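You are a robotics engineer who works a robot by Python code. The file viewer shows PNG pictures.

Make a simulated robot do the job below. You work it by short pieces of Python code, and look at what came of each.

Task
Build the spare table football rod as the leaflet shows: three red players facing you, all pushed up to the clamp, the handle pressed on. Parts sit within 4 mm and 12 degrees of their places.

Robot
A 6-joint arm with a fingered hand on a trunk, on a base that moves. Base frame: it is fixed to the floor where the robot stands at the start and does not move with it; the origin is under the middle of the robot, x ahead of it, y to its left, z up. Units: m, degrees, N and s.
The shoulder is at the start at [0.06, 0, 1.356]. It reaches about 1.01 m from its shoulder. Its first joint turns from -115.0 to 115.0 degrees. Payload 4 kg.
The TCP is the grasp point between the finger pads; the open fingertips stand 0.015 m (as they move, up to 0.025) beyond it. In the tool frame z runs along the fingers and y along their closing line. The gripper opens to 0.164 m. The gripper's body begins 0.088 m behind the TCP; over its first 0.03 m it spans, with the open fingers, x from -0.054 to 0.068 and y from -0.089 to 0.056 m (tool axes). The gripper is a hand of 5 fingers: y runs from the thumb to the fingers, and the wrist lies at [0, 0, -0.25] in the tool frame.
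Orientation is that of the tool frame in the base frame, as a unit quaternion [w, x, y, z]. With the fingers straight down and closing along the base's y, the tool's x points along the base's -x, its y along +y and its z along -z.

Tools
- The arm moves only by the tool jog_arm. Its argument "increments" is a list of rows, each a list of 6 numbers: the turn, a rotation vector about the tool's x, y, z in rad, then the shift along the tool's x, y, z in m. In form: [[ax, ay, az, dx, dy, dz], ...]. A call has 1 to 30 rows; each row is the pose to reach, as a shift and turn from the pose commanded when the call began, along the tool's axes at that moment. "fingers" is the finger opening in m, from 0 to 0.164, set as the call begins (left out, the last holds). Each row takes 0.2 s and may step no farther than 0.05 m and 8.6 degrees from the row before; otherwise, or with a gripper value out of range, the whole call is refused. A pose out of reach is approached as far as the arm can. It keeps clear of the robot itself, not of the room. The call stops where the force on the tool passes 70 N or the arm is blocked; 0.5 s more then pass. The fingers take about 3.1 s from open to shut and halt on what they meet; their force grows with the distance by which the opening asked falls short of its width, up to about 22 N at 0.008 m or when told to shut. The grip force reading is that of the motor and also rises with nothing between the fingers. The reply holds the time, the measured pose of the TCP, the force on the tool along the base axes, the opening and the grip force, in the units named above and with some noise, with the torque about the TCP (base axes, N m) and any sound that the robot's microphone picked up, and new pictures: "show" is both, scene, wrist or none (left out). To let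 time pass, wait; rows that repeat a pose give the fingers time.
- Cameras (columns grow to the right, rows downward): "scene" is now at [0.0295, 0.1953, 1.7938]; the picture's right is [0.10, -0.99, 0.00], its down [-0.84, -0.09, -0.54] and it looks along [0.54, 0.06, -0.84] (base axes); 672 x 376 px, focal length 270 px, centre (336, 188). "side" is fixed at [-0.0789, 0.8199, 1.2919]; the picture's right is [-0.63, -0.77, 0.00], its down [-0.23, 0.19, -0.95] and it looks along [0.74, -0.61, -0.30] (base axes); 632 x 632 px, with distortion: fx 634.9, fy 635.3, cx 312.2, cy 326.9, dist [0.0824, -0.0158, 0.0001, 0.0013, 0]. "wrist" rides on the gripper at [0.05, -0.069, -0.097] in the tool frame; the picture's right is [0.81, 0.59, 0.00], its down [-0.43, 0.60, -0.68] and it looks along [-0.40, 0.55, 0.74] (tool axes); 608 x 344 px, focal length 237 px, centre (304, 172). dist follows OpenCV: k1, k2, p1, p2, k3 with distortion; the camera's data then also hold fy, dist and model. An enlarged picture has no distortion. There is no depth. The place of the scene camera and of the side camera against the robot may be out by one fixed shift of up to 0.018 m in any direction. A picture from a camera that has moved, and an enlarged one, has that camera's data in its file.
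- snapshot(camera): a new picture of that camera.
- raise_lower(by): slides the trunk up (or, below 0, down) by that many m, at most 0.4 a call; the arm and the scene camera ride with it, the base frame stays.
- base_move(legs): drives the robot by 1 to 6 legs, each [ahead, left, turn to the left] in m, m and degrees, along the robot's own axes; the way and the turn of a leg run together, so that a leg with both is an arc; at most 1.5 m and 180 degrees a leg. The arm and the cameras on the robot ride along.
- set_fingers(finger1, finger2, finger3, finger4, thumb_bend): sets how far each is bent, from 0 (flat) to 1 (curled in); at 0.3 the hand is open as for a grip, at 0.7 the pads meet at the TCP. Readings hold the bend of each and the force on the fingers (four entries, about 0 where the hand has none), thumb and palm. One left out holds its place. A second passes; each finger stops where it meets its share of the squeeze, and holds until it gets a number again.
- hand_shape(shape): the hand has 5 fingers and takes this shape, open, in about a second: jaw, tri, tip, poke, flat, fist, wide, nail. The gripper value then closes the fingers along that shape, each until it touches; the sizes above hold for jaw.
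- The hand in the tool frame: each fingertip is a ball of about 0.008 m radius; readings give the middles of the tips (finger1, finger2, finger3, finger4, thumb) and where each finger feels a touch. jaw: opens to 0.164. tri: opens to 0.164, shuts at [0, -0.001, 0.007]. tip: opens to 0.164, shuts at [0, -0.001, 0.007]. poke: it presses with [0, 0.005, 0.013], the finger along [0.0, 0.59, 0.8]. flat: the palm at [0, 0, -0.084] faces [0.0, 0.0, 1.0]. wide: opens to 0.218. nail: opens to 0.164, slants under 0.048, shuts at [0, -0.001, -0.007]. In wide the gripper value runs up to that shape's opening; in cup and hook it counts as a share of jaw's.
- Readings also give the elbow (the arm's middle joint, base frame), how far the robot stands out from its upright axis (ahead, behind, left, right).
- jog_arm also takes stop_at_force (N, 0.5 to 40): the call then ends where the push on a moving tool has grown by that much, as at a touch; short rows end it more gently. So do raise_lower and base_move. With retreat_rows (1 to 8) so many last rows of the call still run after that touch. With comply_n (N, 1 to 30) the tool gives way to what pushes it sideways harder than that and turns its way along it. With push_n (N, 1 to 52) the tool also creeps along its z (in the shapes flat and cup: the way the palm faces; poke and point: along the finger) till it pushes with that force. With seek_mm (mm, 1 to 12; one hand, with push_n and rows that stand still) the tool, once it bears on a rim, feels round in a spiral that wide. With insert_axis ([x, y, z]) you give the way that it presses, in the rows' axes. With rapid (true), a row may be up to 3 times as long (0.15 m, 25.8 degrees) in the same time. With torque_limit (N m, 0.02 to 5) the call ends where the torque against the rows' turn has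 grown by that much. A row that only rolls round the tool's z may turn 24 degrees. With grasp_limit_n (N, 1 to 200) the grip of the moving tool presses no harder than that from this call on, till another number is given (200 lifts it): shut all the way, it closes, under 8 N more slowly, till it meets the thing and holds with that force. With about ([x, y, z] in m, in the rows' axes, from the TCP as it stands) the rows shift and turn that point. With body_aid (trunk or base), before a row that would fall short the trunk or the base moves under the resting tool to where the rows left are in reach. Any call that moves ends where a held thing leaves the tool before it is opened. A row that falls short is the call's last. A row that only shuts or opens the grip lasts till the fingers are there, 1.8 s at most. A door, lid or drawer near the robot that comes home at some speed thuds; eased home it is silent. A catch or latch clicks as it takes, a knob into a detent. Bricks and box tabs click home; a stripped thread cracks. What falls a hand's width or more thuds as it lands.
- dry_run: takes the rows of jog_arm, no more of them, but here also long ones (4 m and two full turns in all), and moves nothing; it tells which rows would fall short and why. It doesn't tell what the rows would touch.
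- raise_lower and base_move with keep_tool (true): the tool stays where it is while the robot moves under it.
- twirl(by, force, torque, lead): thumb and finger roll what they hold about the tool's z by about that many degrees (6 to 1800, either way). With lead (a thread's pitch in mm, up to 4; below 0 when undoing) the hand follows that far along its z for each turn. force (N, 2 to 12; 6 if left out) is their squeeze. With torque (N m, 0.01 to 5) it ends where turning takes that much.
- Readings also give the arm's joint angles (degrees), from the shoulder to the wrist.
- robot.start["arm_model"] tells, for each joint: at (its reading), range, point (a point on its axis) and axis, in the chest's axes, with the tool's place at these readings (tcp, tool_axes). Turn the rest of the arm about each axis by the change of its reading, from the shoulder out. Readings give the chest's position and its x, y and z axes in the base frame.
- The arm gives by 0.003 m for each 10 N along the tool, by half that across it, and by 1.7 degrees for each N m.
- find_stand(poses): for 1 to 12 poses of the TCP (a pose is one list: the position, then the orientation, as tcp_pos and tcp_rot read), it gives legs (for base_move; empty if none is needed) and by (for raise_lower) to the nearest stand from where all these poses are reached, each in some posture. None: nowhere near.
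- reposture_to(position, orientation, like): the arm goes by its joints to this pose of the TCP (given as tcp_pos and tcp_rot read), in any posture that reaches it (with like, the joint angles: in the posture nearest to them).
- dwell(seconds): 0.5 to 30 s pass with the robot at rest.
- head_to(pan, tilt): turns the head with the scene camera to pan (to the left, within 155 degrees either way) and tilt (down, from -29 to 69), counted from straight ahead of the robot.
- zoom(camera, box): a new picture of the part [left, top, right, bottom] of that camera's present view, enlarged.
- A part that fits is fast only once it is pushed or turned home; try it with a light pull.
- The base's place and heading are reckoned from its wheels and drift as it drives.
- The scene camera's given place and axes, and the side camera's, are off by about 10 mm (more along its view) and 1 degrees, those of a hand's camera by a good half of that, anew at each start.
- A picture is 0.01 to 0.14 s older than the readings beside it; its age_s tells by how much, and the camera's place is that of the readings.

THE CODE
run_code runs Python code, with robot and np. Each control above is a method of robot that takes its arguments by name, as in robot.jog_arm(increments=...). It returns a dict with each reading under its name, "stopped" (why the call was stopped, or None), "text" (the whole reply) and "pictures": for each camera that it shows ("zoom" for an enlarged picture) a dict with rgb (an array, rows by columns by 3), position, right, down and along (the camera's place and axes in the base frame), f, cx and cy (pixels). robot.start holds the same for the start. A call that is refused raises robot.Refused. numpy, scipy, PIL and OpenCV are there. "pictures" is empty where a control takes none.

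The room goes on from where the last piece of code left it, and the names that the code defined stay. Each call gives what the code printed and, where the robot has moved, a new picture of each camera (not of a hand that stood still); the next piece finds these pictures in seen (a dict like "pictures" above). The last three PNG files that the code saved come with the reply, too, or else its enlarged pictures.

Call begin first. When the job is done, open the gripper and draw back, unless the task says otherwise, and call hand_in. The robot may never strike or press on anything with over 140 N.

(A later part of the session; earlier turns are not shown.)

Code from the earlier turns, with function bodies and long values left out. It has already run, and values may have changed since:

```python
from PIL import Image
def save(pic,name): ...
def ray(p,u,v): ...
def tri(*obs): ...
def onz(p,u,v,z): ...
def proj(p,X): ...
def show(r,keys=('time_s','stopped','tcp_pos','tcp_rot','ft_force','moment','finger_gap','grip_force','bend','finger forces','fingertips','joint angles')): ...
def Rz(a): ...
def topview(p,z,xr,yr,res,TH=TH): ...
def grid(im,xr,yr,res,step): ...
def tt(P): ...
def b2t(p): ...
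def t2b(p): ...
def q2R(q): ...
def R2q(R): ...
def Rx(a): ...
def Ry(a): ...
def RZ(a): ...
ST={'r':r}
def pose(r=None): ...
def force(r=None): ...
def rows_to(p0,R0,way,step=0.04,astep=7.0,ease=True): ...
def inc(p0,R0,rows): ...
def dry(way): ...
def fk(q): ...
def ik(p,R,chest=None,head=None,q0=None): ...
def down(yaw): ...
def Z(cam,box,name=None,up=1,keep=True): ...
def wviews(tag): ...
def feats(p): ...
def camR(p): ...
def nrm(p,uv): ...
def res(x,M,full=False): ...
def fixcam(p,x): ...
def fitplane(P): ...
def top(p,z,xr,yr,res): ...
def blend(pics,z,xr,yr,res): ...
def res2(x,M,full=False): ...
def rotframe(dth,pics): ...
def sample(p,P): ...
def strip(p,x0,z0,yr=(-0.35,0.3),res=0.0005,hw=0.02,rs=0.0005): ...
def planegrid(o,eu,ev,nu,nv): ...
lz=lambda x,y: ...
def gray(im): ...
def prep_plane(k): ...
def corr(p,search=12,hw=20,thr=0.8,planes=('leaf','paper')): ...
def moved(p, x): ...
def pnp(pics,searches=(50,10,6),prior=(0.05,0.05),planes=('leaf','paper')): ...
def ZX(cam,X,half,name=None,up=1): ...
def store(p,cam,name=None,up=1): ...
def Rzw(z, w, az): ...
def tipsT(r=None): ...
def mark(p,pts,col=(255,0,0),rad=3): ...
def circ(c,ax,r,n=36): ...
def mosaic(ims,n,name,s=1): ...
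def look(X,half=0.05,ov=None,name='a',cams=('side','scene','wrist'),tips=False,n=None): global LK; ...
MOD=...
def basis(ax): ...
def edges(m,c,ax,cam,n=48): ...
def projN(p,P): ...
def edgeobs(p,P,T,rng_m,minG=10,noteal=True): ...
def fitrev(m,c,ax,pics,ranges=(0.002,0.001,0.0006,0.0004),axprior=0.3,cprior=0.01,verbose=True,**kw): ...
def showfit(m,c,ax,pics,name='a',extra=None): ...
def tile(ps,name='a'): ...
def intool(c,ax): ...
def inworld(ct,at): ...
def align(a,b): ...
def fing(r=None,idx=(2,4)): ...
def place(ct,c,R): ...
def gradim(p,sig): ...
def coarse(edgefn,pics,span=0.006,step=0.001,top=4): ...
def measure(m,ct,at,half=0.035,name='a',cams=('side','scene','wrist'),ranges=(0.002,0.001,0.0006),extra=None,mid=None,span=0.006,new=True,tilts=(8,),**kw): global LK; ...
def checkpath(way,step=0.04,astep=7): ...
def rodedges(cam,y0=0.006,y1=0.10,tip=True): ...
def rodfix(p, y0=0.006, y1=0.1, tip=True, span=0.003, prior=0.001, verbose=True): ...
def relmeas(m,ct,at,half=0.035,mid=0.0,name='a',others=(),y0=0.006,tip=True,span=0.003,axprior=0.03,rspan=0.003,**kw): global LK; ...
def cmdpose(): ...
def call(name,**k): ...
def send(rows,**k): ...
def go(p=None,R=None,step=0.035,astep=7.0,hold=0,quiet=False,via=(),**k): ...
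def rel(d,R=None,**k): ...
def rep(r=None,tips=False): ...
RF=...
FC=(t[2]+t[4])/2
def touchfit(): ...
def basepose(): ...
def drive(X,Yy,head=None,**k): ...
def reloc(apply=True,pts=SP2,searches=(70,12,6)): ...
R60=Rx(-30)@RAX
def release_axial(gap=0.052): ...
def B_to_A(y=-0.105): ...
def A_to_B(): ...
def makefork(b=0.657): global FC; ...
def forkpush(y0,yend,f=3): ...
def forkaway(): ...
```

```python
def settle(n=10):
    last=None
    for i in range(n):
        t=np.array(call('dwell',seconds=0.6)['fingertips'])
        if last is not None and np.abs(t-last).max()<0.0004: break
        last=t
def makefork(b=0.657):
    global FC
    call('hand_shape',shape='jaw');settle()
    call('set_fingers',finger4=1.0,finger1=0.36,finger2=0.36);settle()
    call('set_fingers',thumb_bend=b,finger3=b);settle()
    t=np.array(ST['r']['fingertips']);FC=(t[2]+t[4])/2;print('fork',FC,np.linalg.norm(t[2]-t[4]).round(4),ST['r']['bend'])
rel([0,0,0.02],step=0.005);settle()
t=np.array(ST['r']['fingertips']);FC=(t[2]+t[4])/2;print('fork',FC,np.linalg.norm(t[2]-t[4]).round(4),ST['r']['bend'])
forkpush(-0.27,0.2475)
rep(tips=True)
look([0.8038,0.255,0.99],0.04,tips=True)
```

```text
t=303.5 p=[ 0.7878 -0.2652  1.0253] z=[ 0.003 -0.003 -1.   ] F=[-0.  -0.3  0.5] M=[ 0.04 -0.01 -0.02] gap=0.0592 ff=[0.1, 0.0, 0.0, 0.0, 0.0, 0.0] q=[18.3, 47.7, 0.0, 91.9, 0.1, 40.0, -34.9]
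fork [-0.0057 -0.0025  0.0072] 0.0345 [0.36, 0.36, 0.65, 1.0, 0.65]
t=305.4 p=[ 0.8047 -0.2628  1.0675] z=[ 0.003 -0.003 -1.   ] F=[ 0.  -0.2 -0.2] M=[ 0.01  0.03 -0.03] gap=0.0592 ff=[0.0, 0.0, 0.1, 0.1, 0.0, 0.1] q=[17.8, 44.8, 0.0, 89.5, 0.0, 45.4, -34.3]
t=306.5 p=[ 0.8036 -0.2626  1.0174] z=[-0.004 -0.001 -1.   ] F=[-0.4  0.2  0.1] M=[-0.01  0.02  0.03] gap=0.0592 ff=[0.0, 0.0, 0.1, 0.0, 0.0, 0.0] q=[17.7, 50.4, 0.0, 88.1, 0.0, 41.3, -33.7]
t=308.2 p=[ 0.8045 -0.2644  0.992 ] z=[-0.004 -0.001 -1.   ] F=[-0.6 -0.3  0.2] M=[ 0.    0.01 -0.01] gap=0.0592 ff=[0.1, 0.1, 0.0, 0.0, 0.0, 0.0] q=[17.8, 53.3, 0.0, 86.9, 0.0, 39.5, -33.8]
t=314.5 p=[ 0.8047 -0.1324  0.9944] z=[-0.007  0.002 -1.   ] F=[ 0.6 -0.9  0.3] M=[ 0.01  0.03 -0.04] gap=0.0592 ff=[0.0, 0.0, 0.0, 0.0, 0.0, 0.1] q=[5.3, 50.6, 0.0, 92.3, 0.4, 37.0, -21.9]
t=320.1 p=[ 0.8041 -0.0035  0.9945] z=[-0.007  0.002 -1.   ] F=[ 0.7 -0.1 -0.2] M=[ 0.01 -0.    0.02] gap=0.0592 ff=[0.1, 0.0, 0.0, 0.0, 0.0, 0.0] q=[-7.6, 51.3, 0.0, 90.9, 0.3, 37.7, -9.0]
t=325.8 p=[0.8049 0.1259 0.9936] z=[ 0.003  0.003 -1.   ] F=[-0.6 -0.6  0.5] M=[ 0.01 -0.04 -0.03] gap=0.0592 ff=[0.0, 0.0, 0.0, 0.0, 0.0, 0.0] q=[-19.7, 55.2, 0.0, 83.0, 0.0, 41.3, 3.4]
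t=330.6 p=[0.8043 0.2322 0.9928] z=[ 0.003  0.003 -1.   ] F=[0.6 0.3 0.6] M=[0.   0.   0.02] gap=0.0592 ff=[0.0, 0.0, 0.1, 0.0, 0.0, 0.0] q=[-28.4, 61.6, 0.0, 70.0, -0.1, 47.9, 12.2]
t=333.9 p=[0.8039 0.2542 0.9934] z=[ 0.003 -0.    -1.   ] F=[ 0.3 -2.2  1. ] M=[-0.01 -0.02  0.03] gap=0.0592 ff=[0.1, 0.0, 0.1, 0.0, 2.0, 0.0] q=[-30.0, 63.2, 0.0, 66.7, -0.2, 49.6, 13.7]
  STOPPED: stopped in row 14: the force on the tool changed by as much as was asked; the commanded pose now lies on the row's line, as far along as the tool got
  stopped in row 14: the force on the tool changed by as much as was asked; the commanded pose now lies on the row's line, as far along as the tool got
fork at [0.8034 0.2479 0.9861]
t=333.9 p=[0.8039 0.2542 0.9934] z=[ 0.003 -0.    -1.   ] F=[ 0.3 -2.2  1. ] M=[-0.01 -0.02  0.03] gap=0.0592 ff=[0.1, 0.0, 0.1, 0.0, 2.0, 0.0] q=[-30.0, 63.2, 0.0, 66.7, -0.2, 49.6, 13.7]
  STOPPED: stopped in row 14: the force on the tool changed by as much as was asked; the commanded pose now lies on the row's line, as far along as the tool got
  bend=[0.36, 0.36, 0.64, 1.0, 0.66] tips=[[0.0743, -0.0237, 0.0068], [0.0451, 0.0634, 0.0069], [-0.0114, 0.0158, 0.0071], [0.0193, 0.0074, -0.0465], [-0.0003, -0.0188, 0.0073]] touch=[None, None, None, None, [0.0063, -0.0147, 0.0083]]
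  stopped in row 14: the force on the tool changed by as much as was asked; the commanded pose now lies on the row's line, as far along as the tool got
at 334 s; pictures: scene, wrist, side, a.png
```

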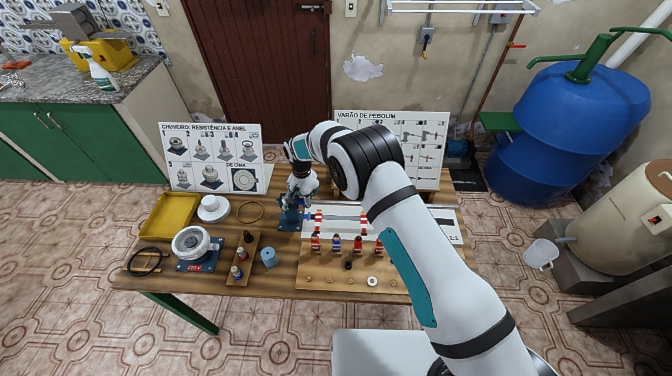

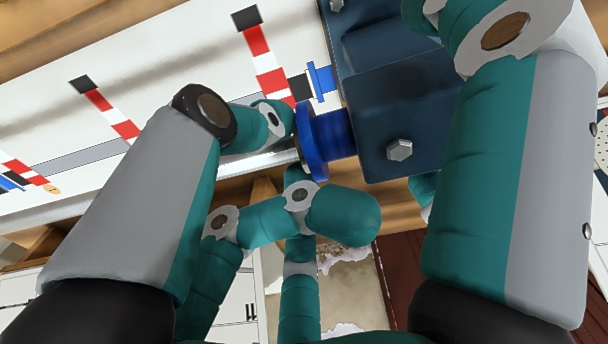

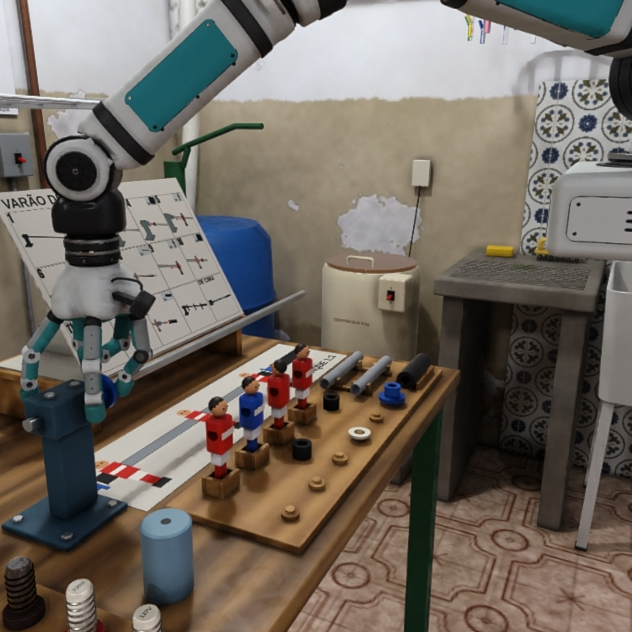

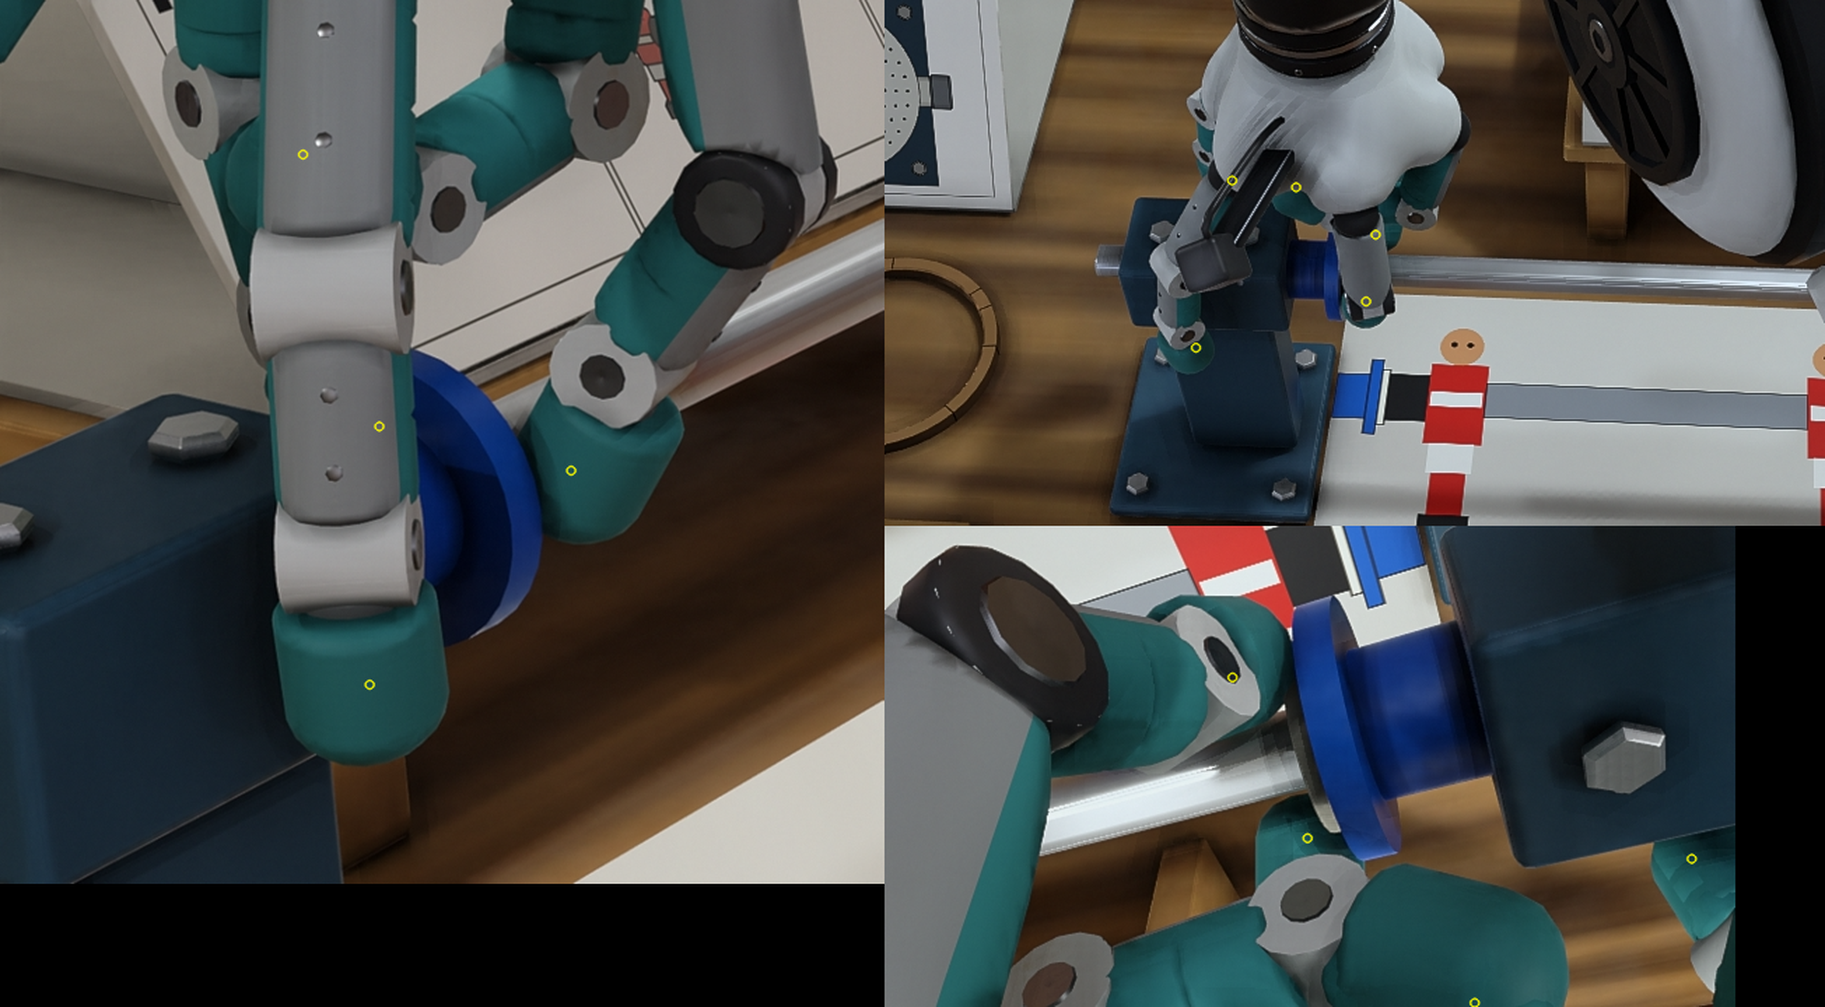

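```python
forkaway()
go([0.66,0.12,1.10],down(-49.5))
call('hand_shape',shape='jaw');settle()
go(hold=3,fingers=0.040);settle()
call('raise_lower',by=-0.10,keep_tool=True)
BU1=np.array([0.6155,0.094,0.880])
RB=Ry(-10)@down(-49.5);print(RB[:,2])
TIP=np.array([0,0,0.007])
pg=place(TIP,BU1+[0,0,-0.0058],RB)
way=[(pg-RB[:,2]*0.16,RB),(pg-RB[:,2]*0.045,RB)]
checkpath(way+[(pg,RB)])
go(*way[0]);go(*way[1],step=0.005,stop_at_force=3)
call('dwell',seconds=0.5)
look([0.64,0.095,0.93],0.075,circ(BU1,[0,0,1],0.0135),tips=True)
```

```text
t=337.1 p=[0.8045 0.2412 1.0816] z=[ 0.001  0.001 -1.   ] F=[-0.3 -0.1 -0.7] M=[-0.    0.02  0.  ] gap=0.0592 ff=[0.0, 0.0, 0.1, 0.1, 0.0, 0.0] q=[-29.0, 53.1, 0.0, 71.3, -0.1, 55.0, 12.8]
t=338.9 p=[0.6603 0.1194 1.0998] z=[ 0.003 -0.002 -1.   ] F=[ 0.7 -0.6  0. ] M=[0.   0.01 0.  ] gap=0.0592 ff=[0.0, 0.1, 0.1, 0.0, 0.1, 0.1] q=[-25.3, 27.4, 0.0, 114.6, -0.2, 37.6, -13.4]
t=345.4 p=[0.6604 0.12   1.1004] z=[ 0.002 -0.001 -1.   ] F=[-0.3  0.9  0. ] M=[-0.02  0.04  0.02] gap=0.0386 ff=[0.0, 0.0, 0.0, 0.1, 0.1, 0.0] q=[-25.3, 27.4, 0.0, 114.5, -0.2, 37.8, -13.4] meanF=[-0.08  0.02 -0.01]
[ 0.1736  0.     -0.9848]
min [-30.1  10.2   0.  120.1 -39.3   7.9 -10.1] max [-26.8  37.8   0.  134.7  -2.6  42.5  27.6] maxstep [1.8 6.7 0.  7.5 8.2 7.9 7.9]
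t=350.2 p=[0.5874 0.0923 1.0371] z=[ 0.163  0.005 -0.987] F=[0.4 0.5 0.2] M=[-0.01  0.04  0.  ] gap=0.0391 ff=[0.0, 0.0, 0.0, 0.1, 0.0, 0.0] q=[-29.4, 10.0, 0.0, 135.0, -10.2, 26.7, -1.1]
t=355.7 p=[0.6073 0.0928 0.925 ] z=[ 0.17   0.007 -0.985] F=[ 0.8  0.2 -0.2] M=[-0.02  0.01 -0.01] gap=0.0391 ff=[0.1, 0.1, 0.0, 0.0, 0.1, 0.1] q=[-28.0, 29.7, 0.0, 130.7, -23.6, 11.5, 11.5]
at 356 s; pictures: scene, wrist, side, a.png
```

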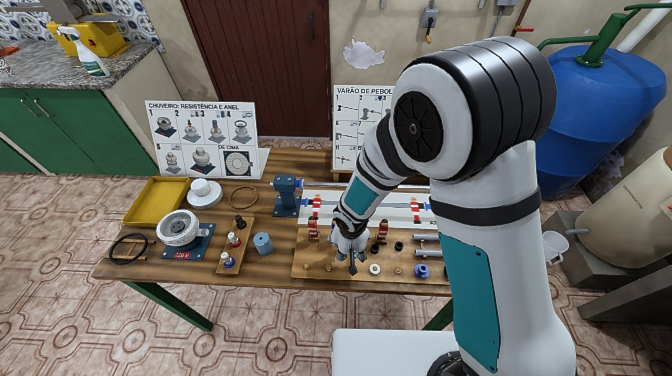

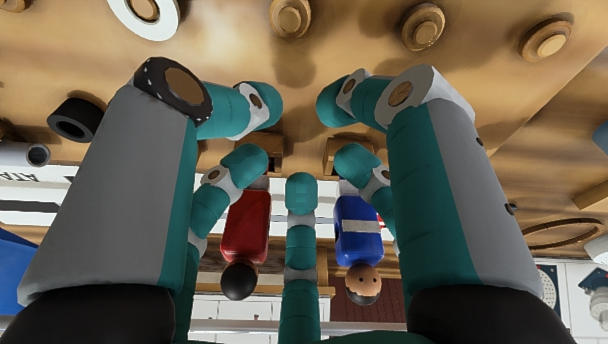

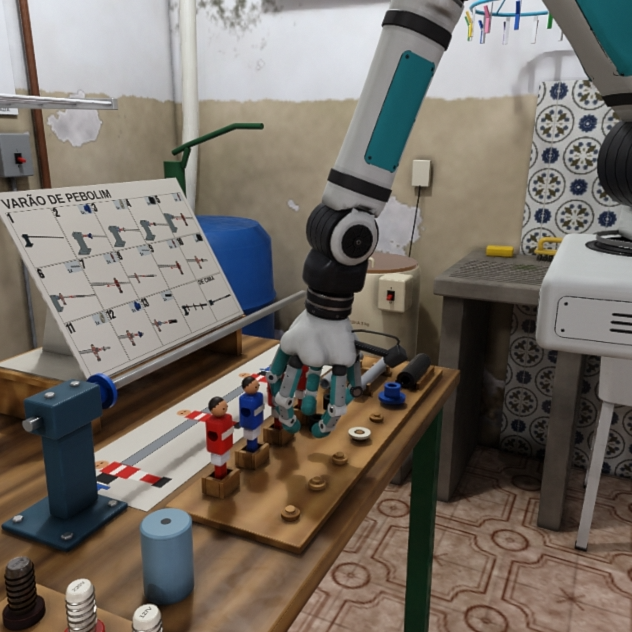

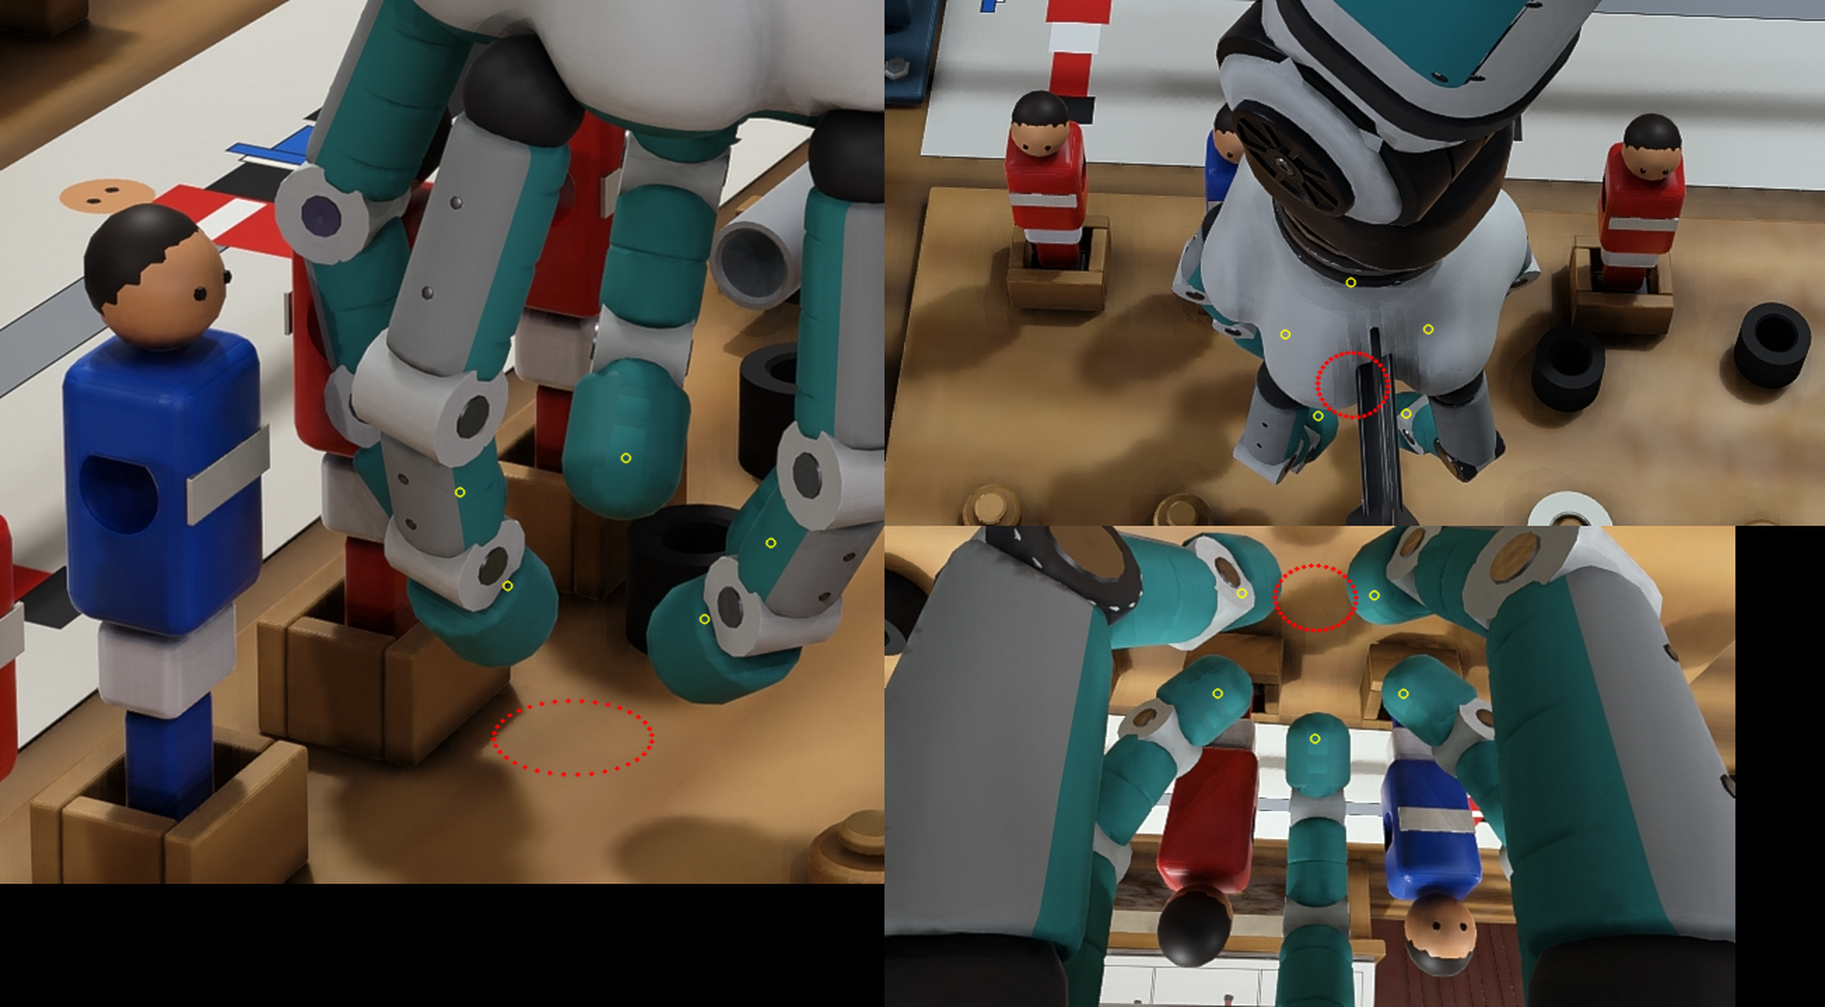

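```python
go(pg-RB[:,2]*0.16,RB,step=0.02)
go([0.60,-0.30,1.12],down(-54))
call('dwell',seconds=1)
ps=[ZX('scene',[0.62,y,0.87],0.09) for y in(0.17,0.0,-0.2)]
xr=(0.51,0.73);yr=(-0.33,0.30)
a=grid(blend(ps,0.880,xr,yr,0.0004),xr,yr,0.0004,0.05)
Image.fromarray(a).save('b.png')
look([0.63,-0.02,0.89],0.06,cams=('side','scene'))
```

```text
t=358.0 p=[0.5876 0.0948 1.0376] z=[ 0.173  0.002 -0.985] F=[ 0.1 -0.2  0.6] M=[-0.03  0.01  0.03] gap=0.0391 ff=[0.1, 0.0, 0.0, 0.1, 0.0, 0.1] q=[-30.0, 10.1, 0.0, 134.9, -11.7, 26.7, 1.1]
t=361.4 p=[ 0.5985 -0.2985  1.1185] z=[ 0.001  0.004 -1.   ] F=[ 0.6  0.6 -0.5] M=[ 0.01  0.03 -0.02] gap=0.0391 ff=[0.1, 0.1, 0.1, 0.0, 0.0, 0.0] q=[30.6, 7.1, 0.0, 122.7, 0.4, 50.0, -65.4]
at 362 s; pictures: scene, wrist, side, b.png, a.png
```

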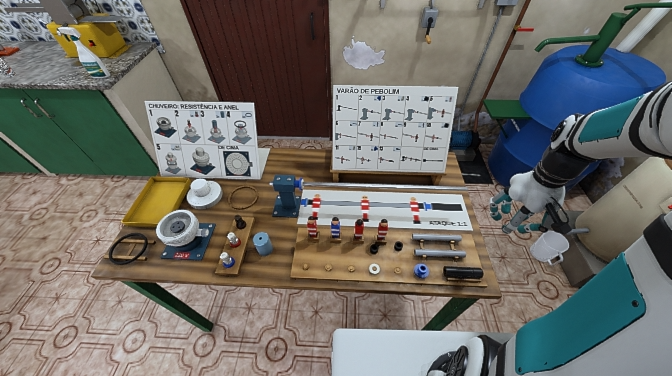

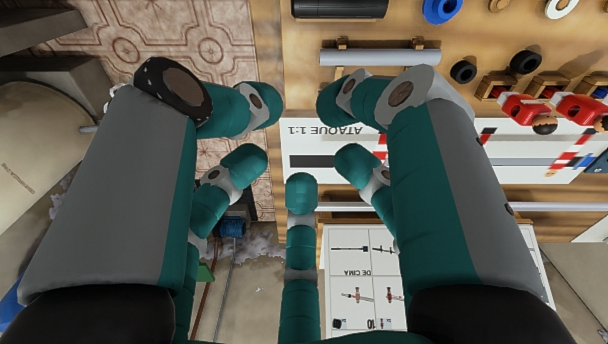

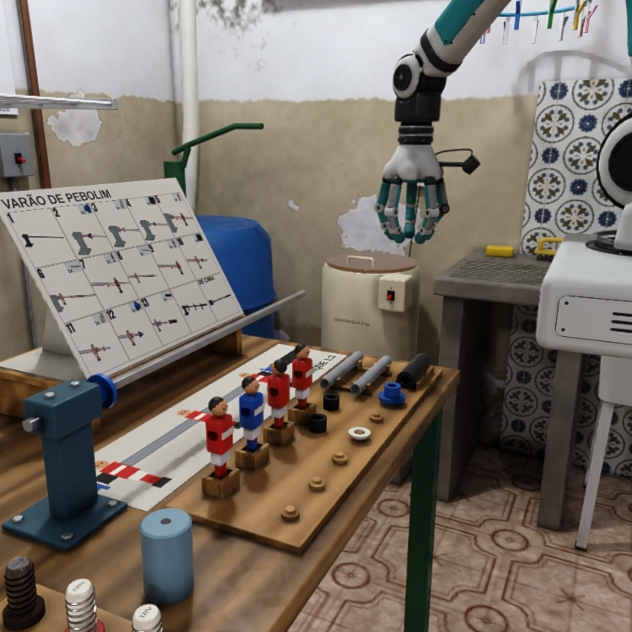

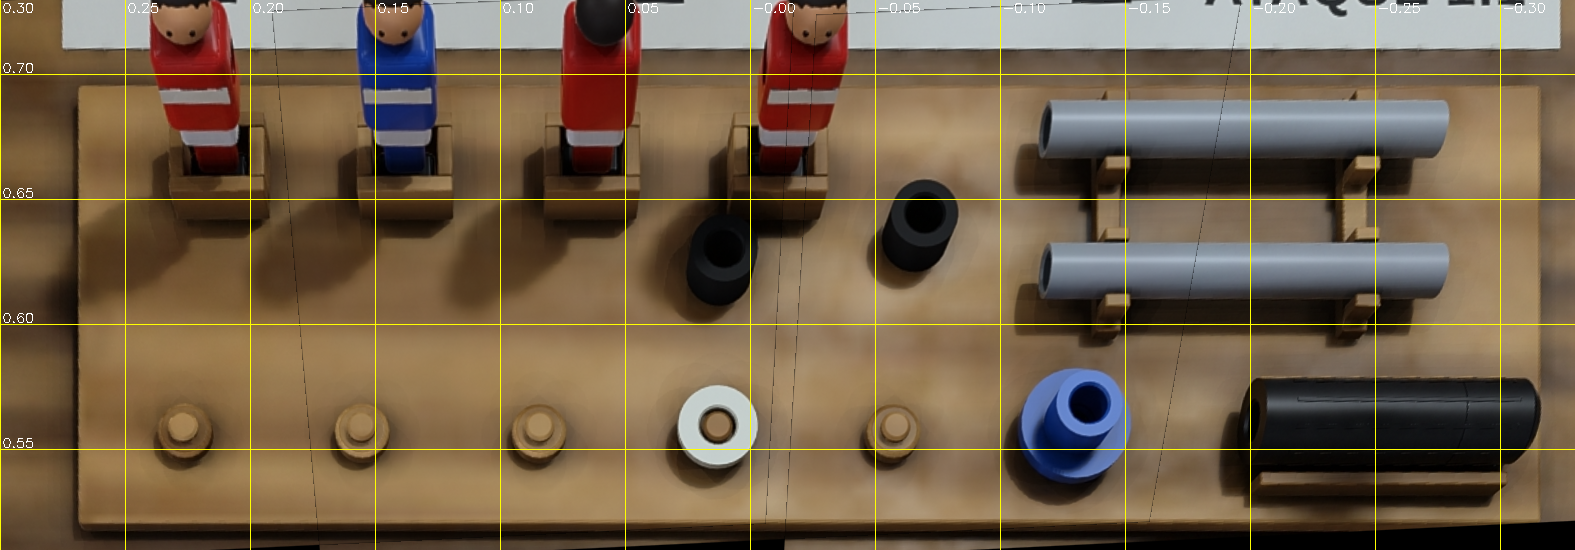

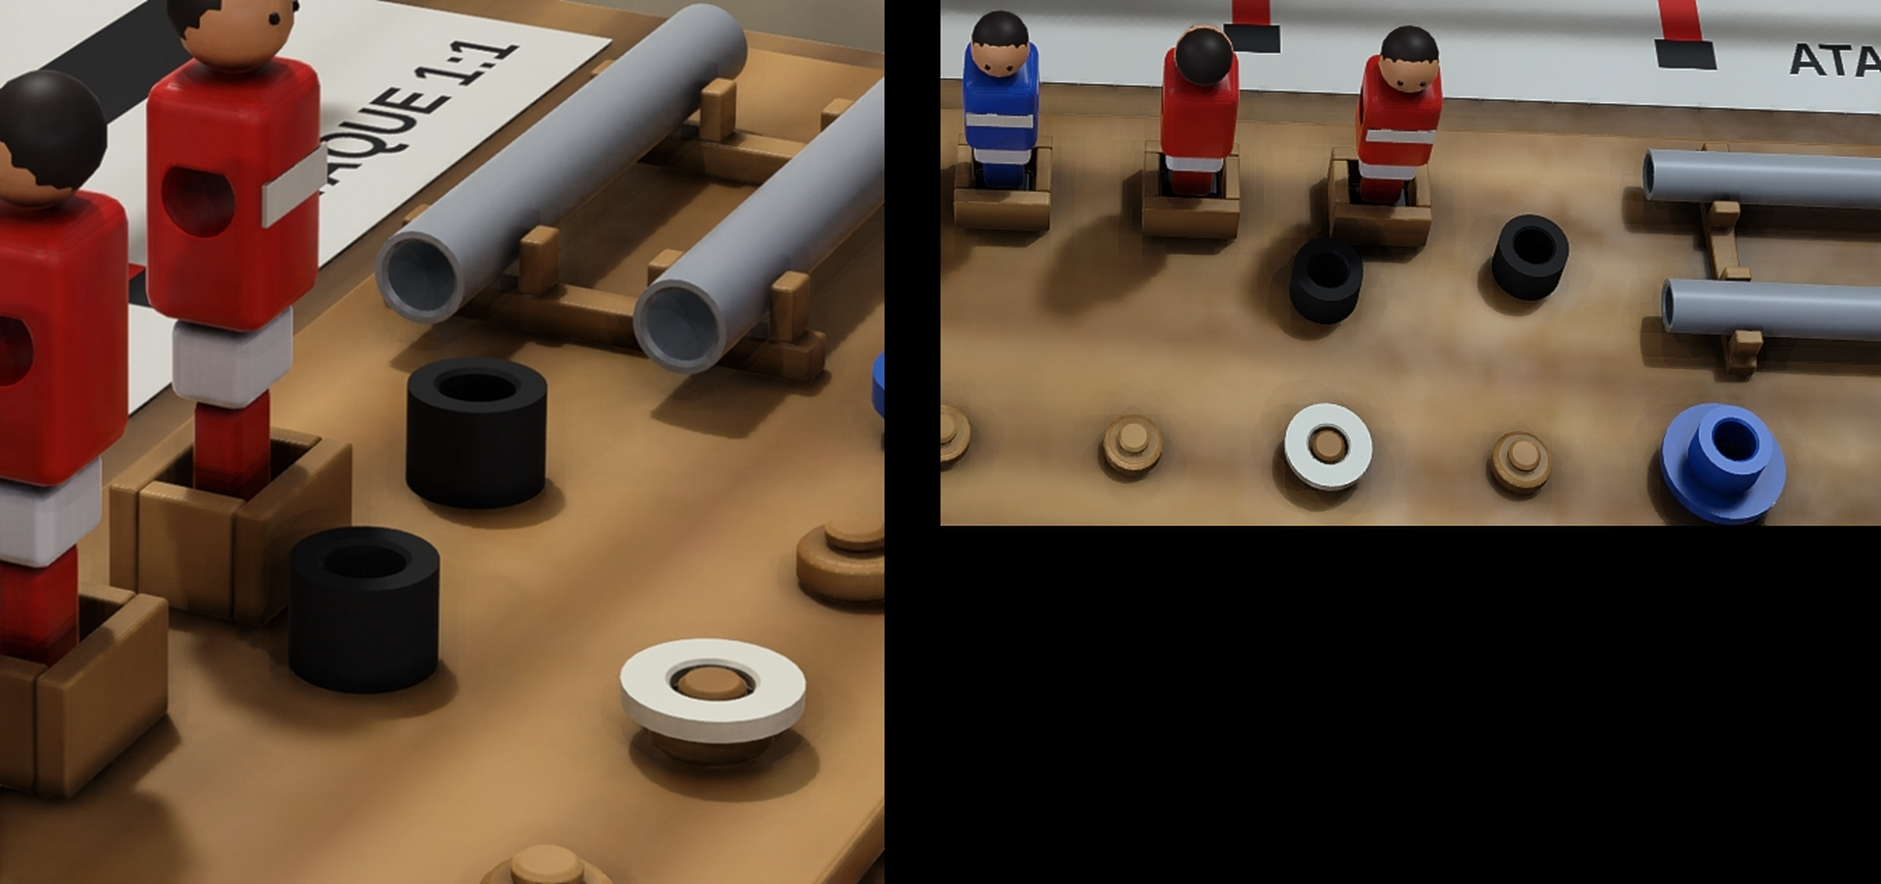

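```python
go([0.60,0.0,1.10],down(-90))
call('hand_shape',shape='poke');settle();rep(tips=True)
look(pose()[0]+[0,0,0.04],0.09,tips=True)
```

```text
t=365.4 p=[0.6002 0.0003 1.0994] z=[-0.001 -0.006 -1.   ] F=[ 0.8 -0.6 -0.4] M=[-0.   -0.01  0.02] gap=0.0391 ff=[0.0, 0.0, 0.0, 0.0, 0.1, 0.1] q=[-13.4, 3.6, 0.0, 130.2, -0.4, 46.0, 15.4]
t=368.2 p=[0.6006 0.0003 1.0989] z=[-0.001 -0.006 -1.   ] F=[0.  1.3 0. ] M=[ 0.03 -0.03 -0.03] gap=0.0 ff=[0.0, 0.1, 0.0, 0.0, 0.0, 0.0] q=[-13.4, 3.7, 0.0, 130.2, -0.4, 45.9, 15.4]
  bend=[0.75, 0.75, 0.76, 0.75, 0.83] tips=[[0.0261, -0.0086, -0.0315], [0.0148, 0.0223, -0.0307], [-0.0162, 0.0223, -0.0327], [-0.0256, -0.0081, -0.0312], [-0.0002, -0.0005, 0.0065]] touch=None meanF=[-0.08 -0.01 -0.66]
at 368 s; pictures: scene, wrist, side, a.png
```

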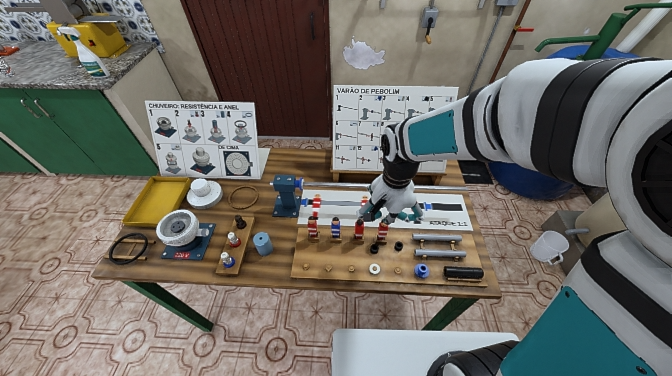

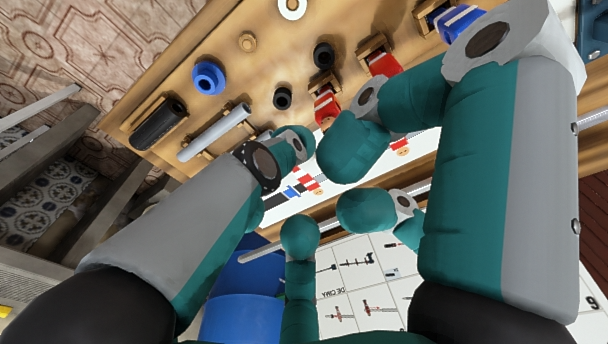

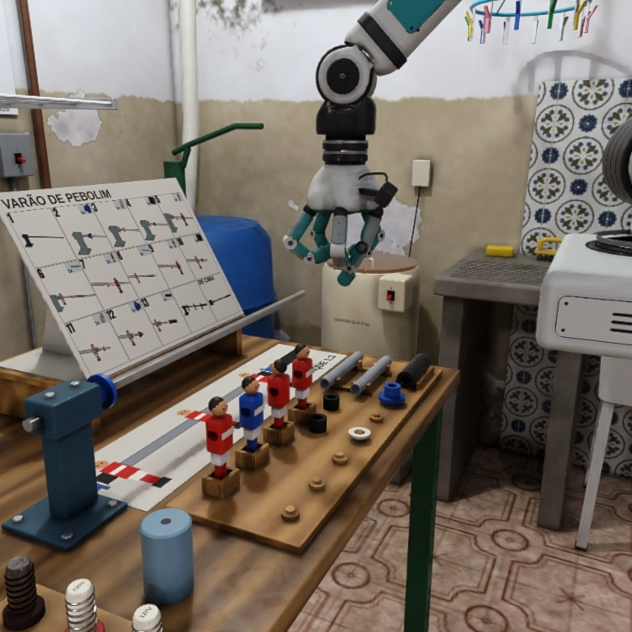

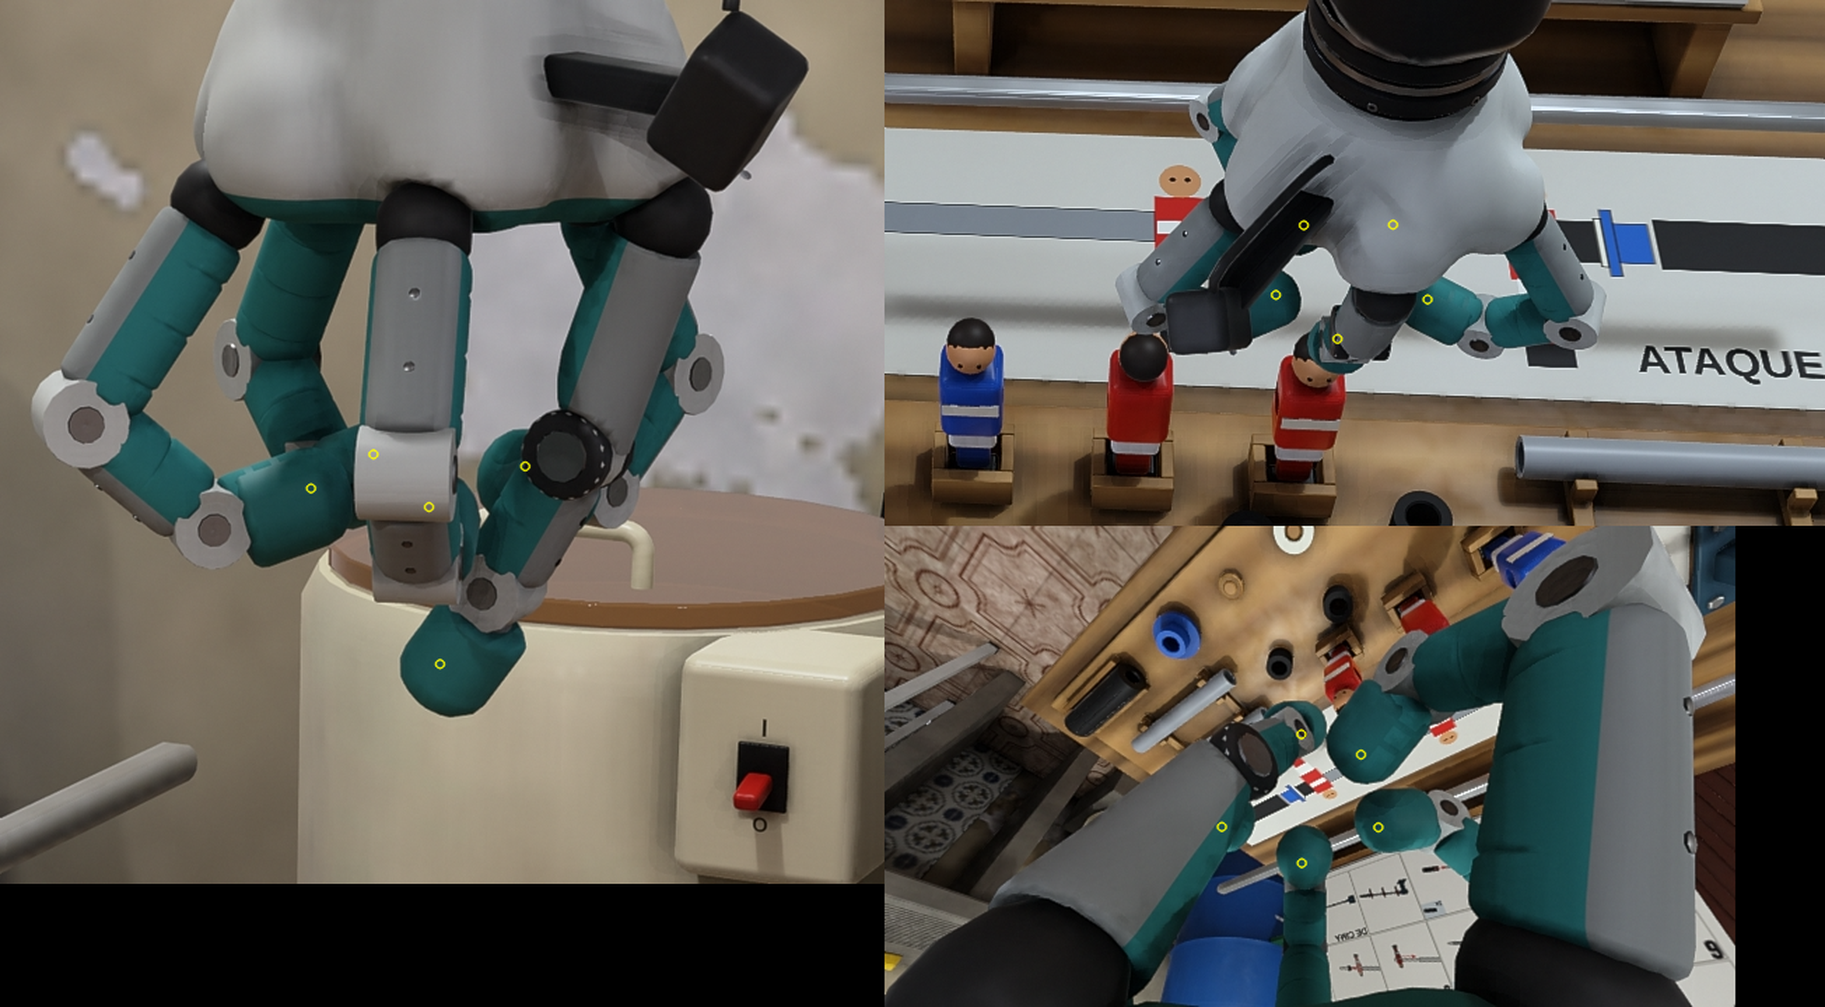

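```python
call('hand_shape',shape='jaw');settle()
call('set_fingers',finger3=0.25,finger1=0.62,finger2=0.62,finger4=0.62,thumb_bend=0.62);settle();rep(tips=True)
F3=np.array(ST['r']['fingertips'][2])
RH=Ry(20)@down(-54)
def findbump(guess,name='a',cams=('side','scene'),span=0.012):
    global LK
    g=np.array([guess[0],guess[1],0.880]);LK={k:ZX(k,g,0.04) for k in cams};pics=list(LK.values());up=np.array([0,0,1.])
    d,_=coarse(lambda cam:edges(MOD['bump'],g,up,cam),pics,span,0.0015)
    c,ax=fitrev('bump',g+d,up,pics,axprior=0.05,minG=6);showfit('bump',c,ax,pics,name);return c,ax
BU2,_=findbump([0.6447,-0.0695],'b')
p1=np.array([BU2[0]+0.030,BU2[1],0.8705])
way=[(place(F3,p1+[0,0,0.16],RH),RH),(place(F3,p1+[0,0,0.04],RH),RH),(place(F3,p1,RH),RH)]
checkpath(way)
go(*way[0]);go(*way[1],step=0.005,stop_at_force=3)
if not ST['r']['stopped']: go(*way[2],step=0.004,stop_at_force=3)
print(tipsT())
look([0.64,-0.06,0.90],0.06,tips=True)
```

```text
t=375.3 p=[0.6006 0.0003 1.0989] z=[-0.001 -0.006 -1.   ] F=[ 0.2  0.  -0.4] M=[ 0.    0.01 -0.03] gap=0.0132 ff=[0.1, 0.1, 0.0, 0.0, 0.0, 0.0] q=[-13.4, 3.7, 0.0, 130.2, -0.4, 45.9, 15.4]
  bend=[0.62, 0.62, 0.25, 0.62, 0.62] tips=[[0.0231, -0.0073, 0.0073], [0.014, 0.0198, 0.0067], [-0.0576, 0.0782, 0.004], [-0.0227, -0.0067, 0.007], [-0.0002, -0.0238, 0.0069]] touch=None meanF=[ 0.18  0.04 -0.26]
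fit [ 0.6452 -0.07    0.8794] [ 0.0031 -0.0023  1.    ] n [139, 134] med 0.087
min [-10.9   5.7   0.  119.    1.5  41.9 -33.9] max [ -2.2  38.9   0.  128.9   3.5  61.5   5.4] maxstep [2.4 5.6 0.  1.7 1.2 5.3 9.1]
t=376.8 p=[ 0.5859 -0.0694  1.0655] z=[-0.34  -0.001 -0.94 ] F=[ 0.3  0.5 -0.9] M=[-0.    0.02  0.  ] gap=0.0132 ff=[0.0, 0.0, 0.0, 0.0, 0.0, 0.0] q=[-2.0, 17.0, 0.0, 121.2, 1.5, 61.4, -33.3]
t=382.0 p=[ 0.5856 -0.0705  0.9464] z=[-0.344 -0.001 -0.939] F=[ 0.3 -0.3  0.3] M=[-0.04  0.05 -0.03] gap=0.0132 ff=[0.0, 0.0, 0.0, 0.0, 0.1, 0.0] q=[-2.0, 32.9, 0.0, 120.6, 1.7, 46.2, -33.8]
t=384.3 p=[ 0.5854 -0.0691  0.9078] z=[-0.344 -0.001 -0.939] F=[ 0.1 -0.4 -0.6] M=[-0.02 -0.02  0.  ] gap=0.0132 ff=[0.0, 0.1, 0.0, 0.0, 0.0, 0.1] q=[-2.0, 38.6, 0.0, 119.3, 1.9, 41.9, -34.0]
[[ 0.5646 -0.0547  0.9076]
 [ 0.5904 -0.0461  0.8988]
 [ 0.6752 -0.0697  0.8706]
 [ 0.5904 -0.0914  0.8985]
 [ 0.565  -0.0832  0.9079]]
at 384 s; pictures: scene, wrist, side, b.png, a.png
```

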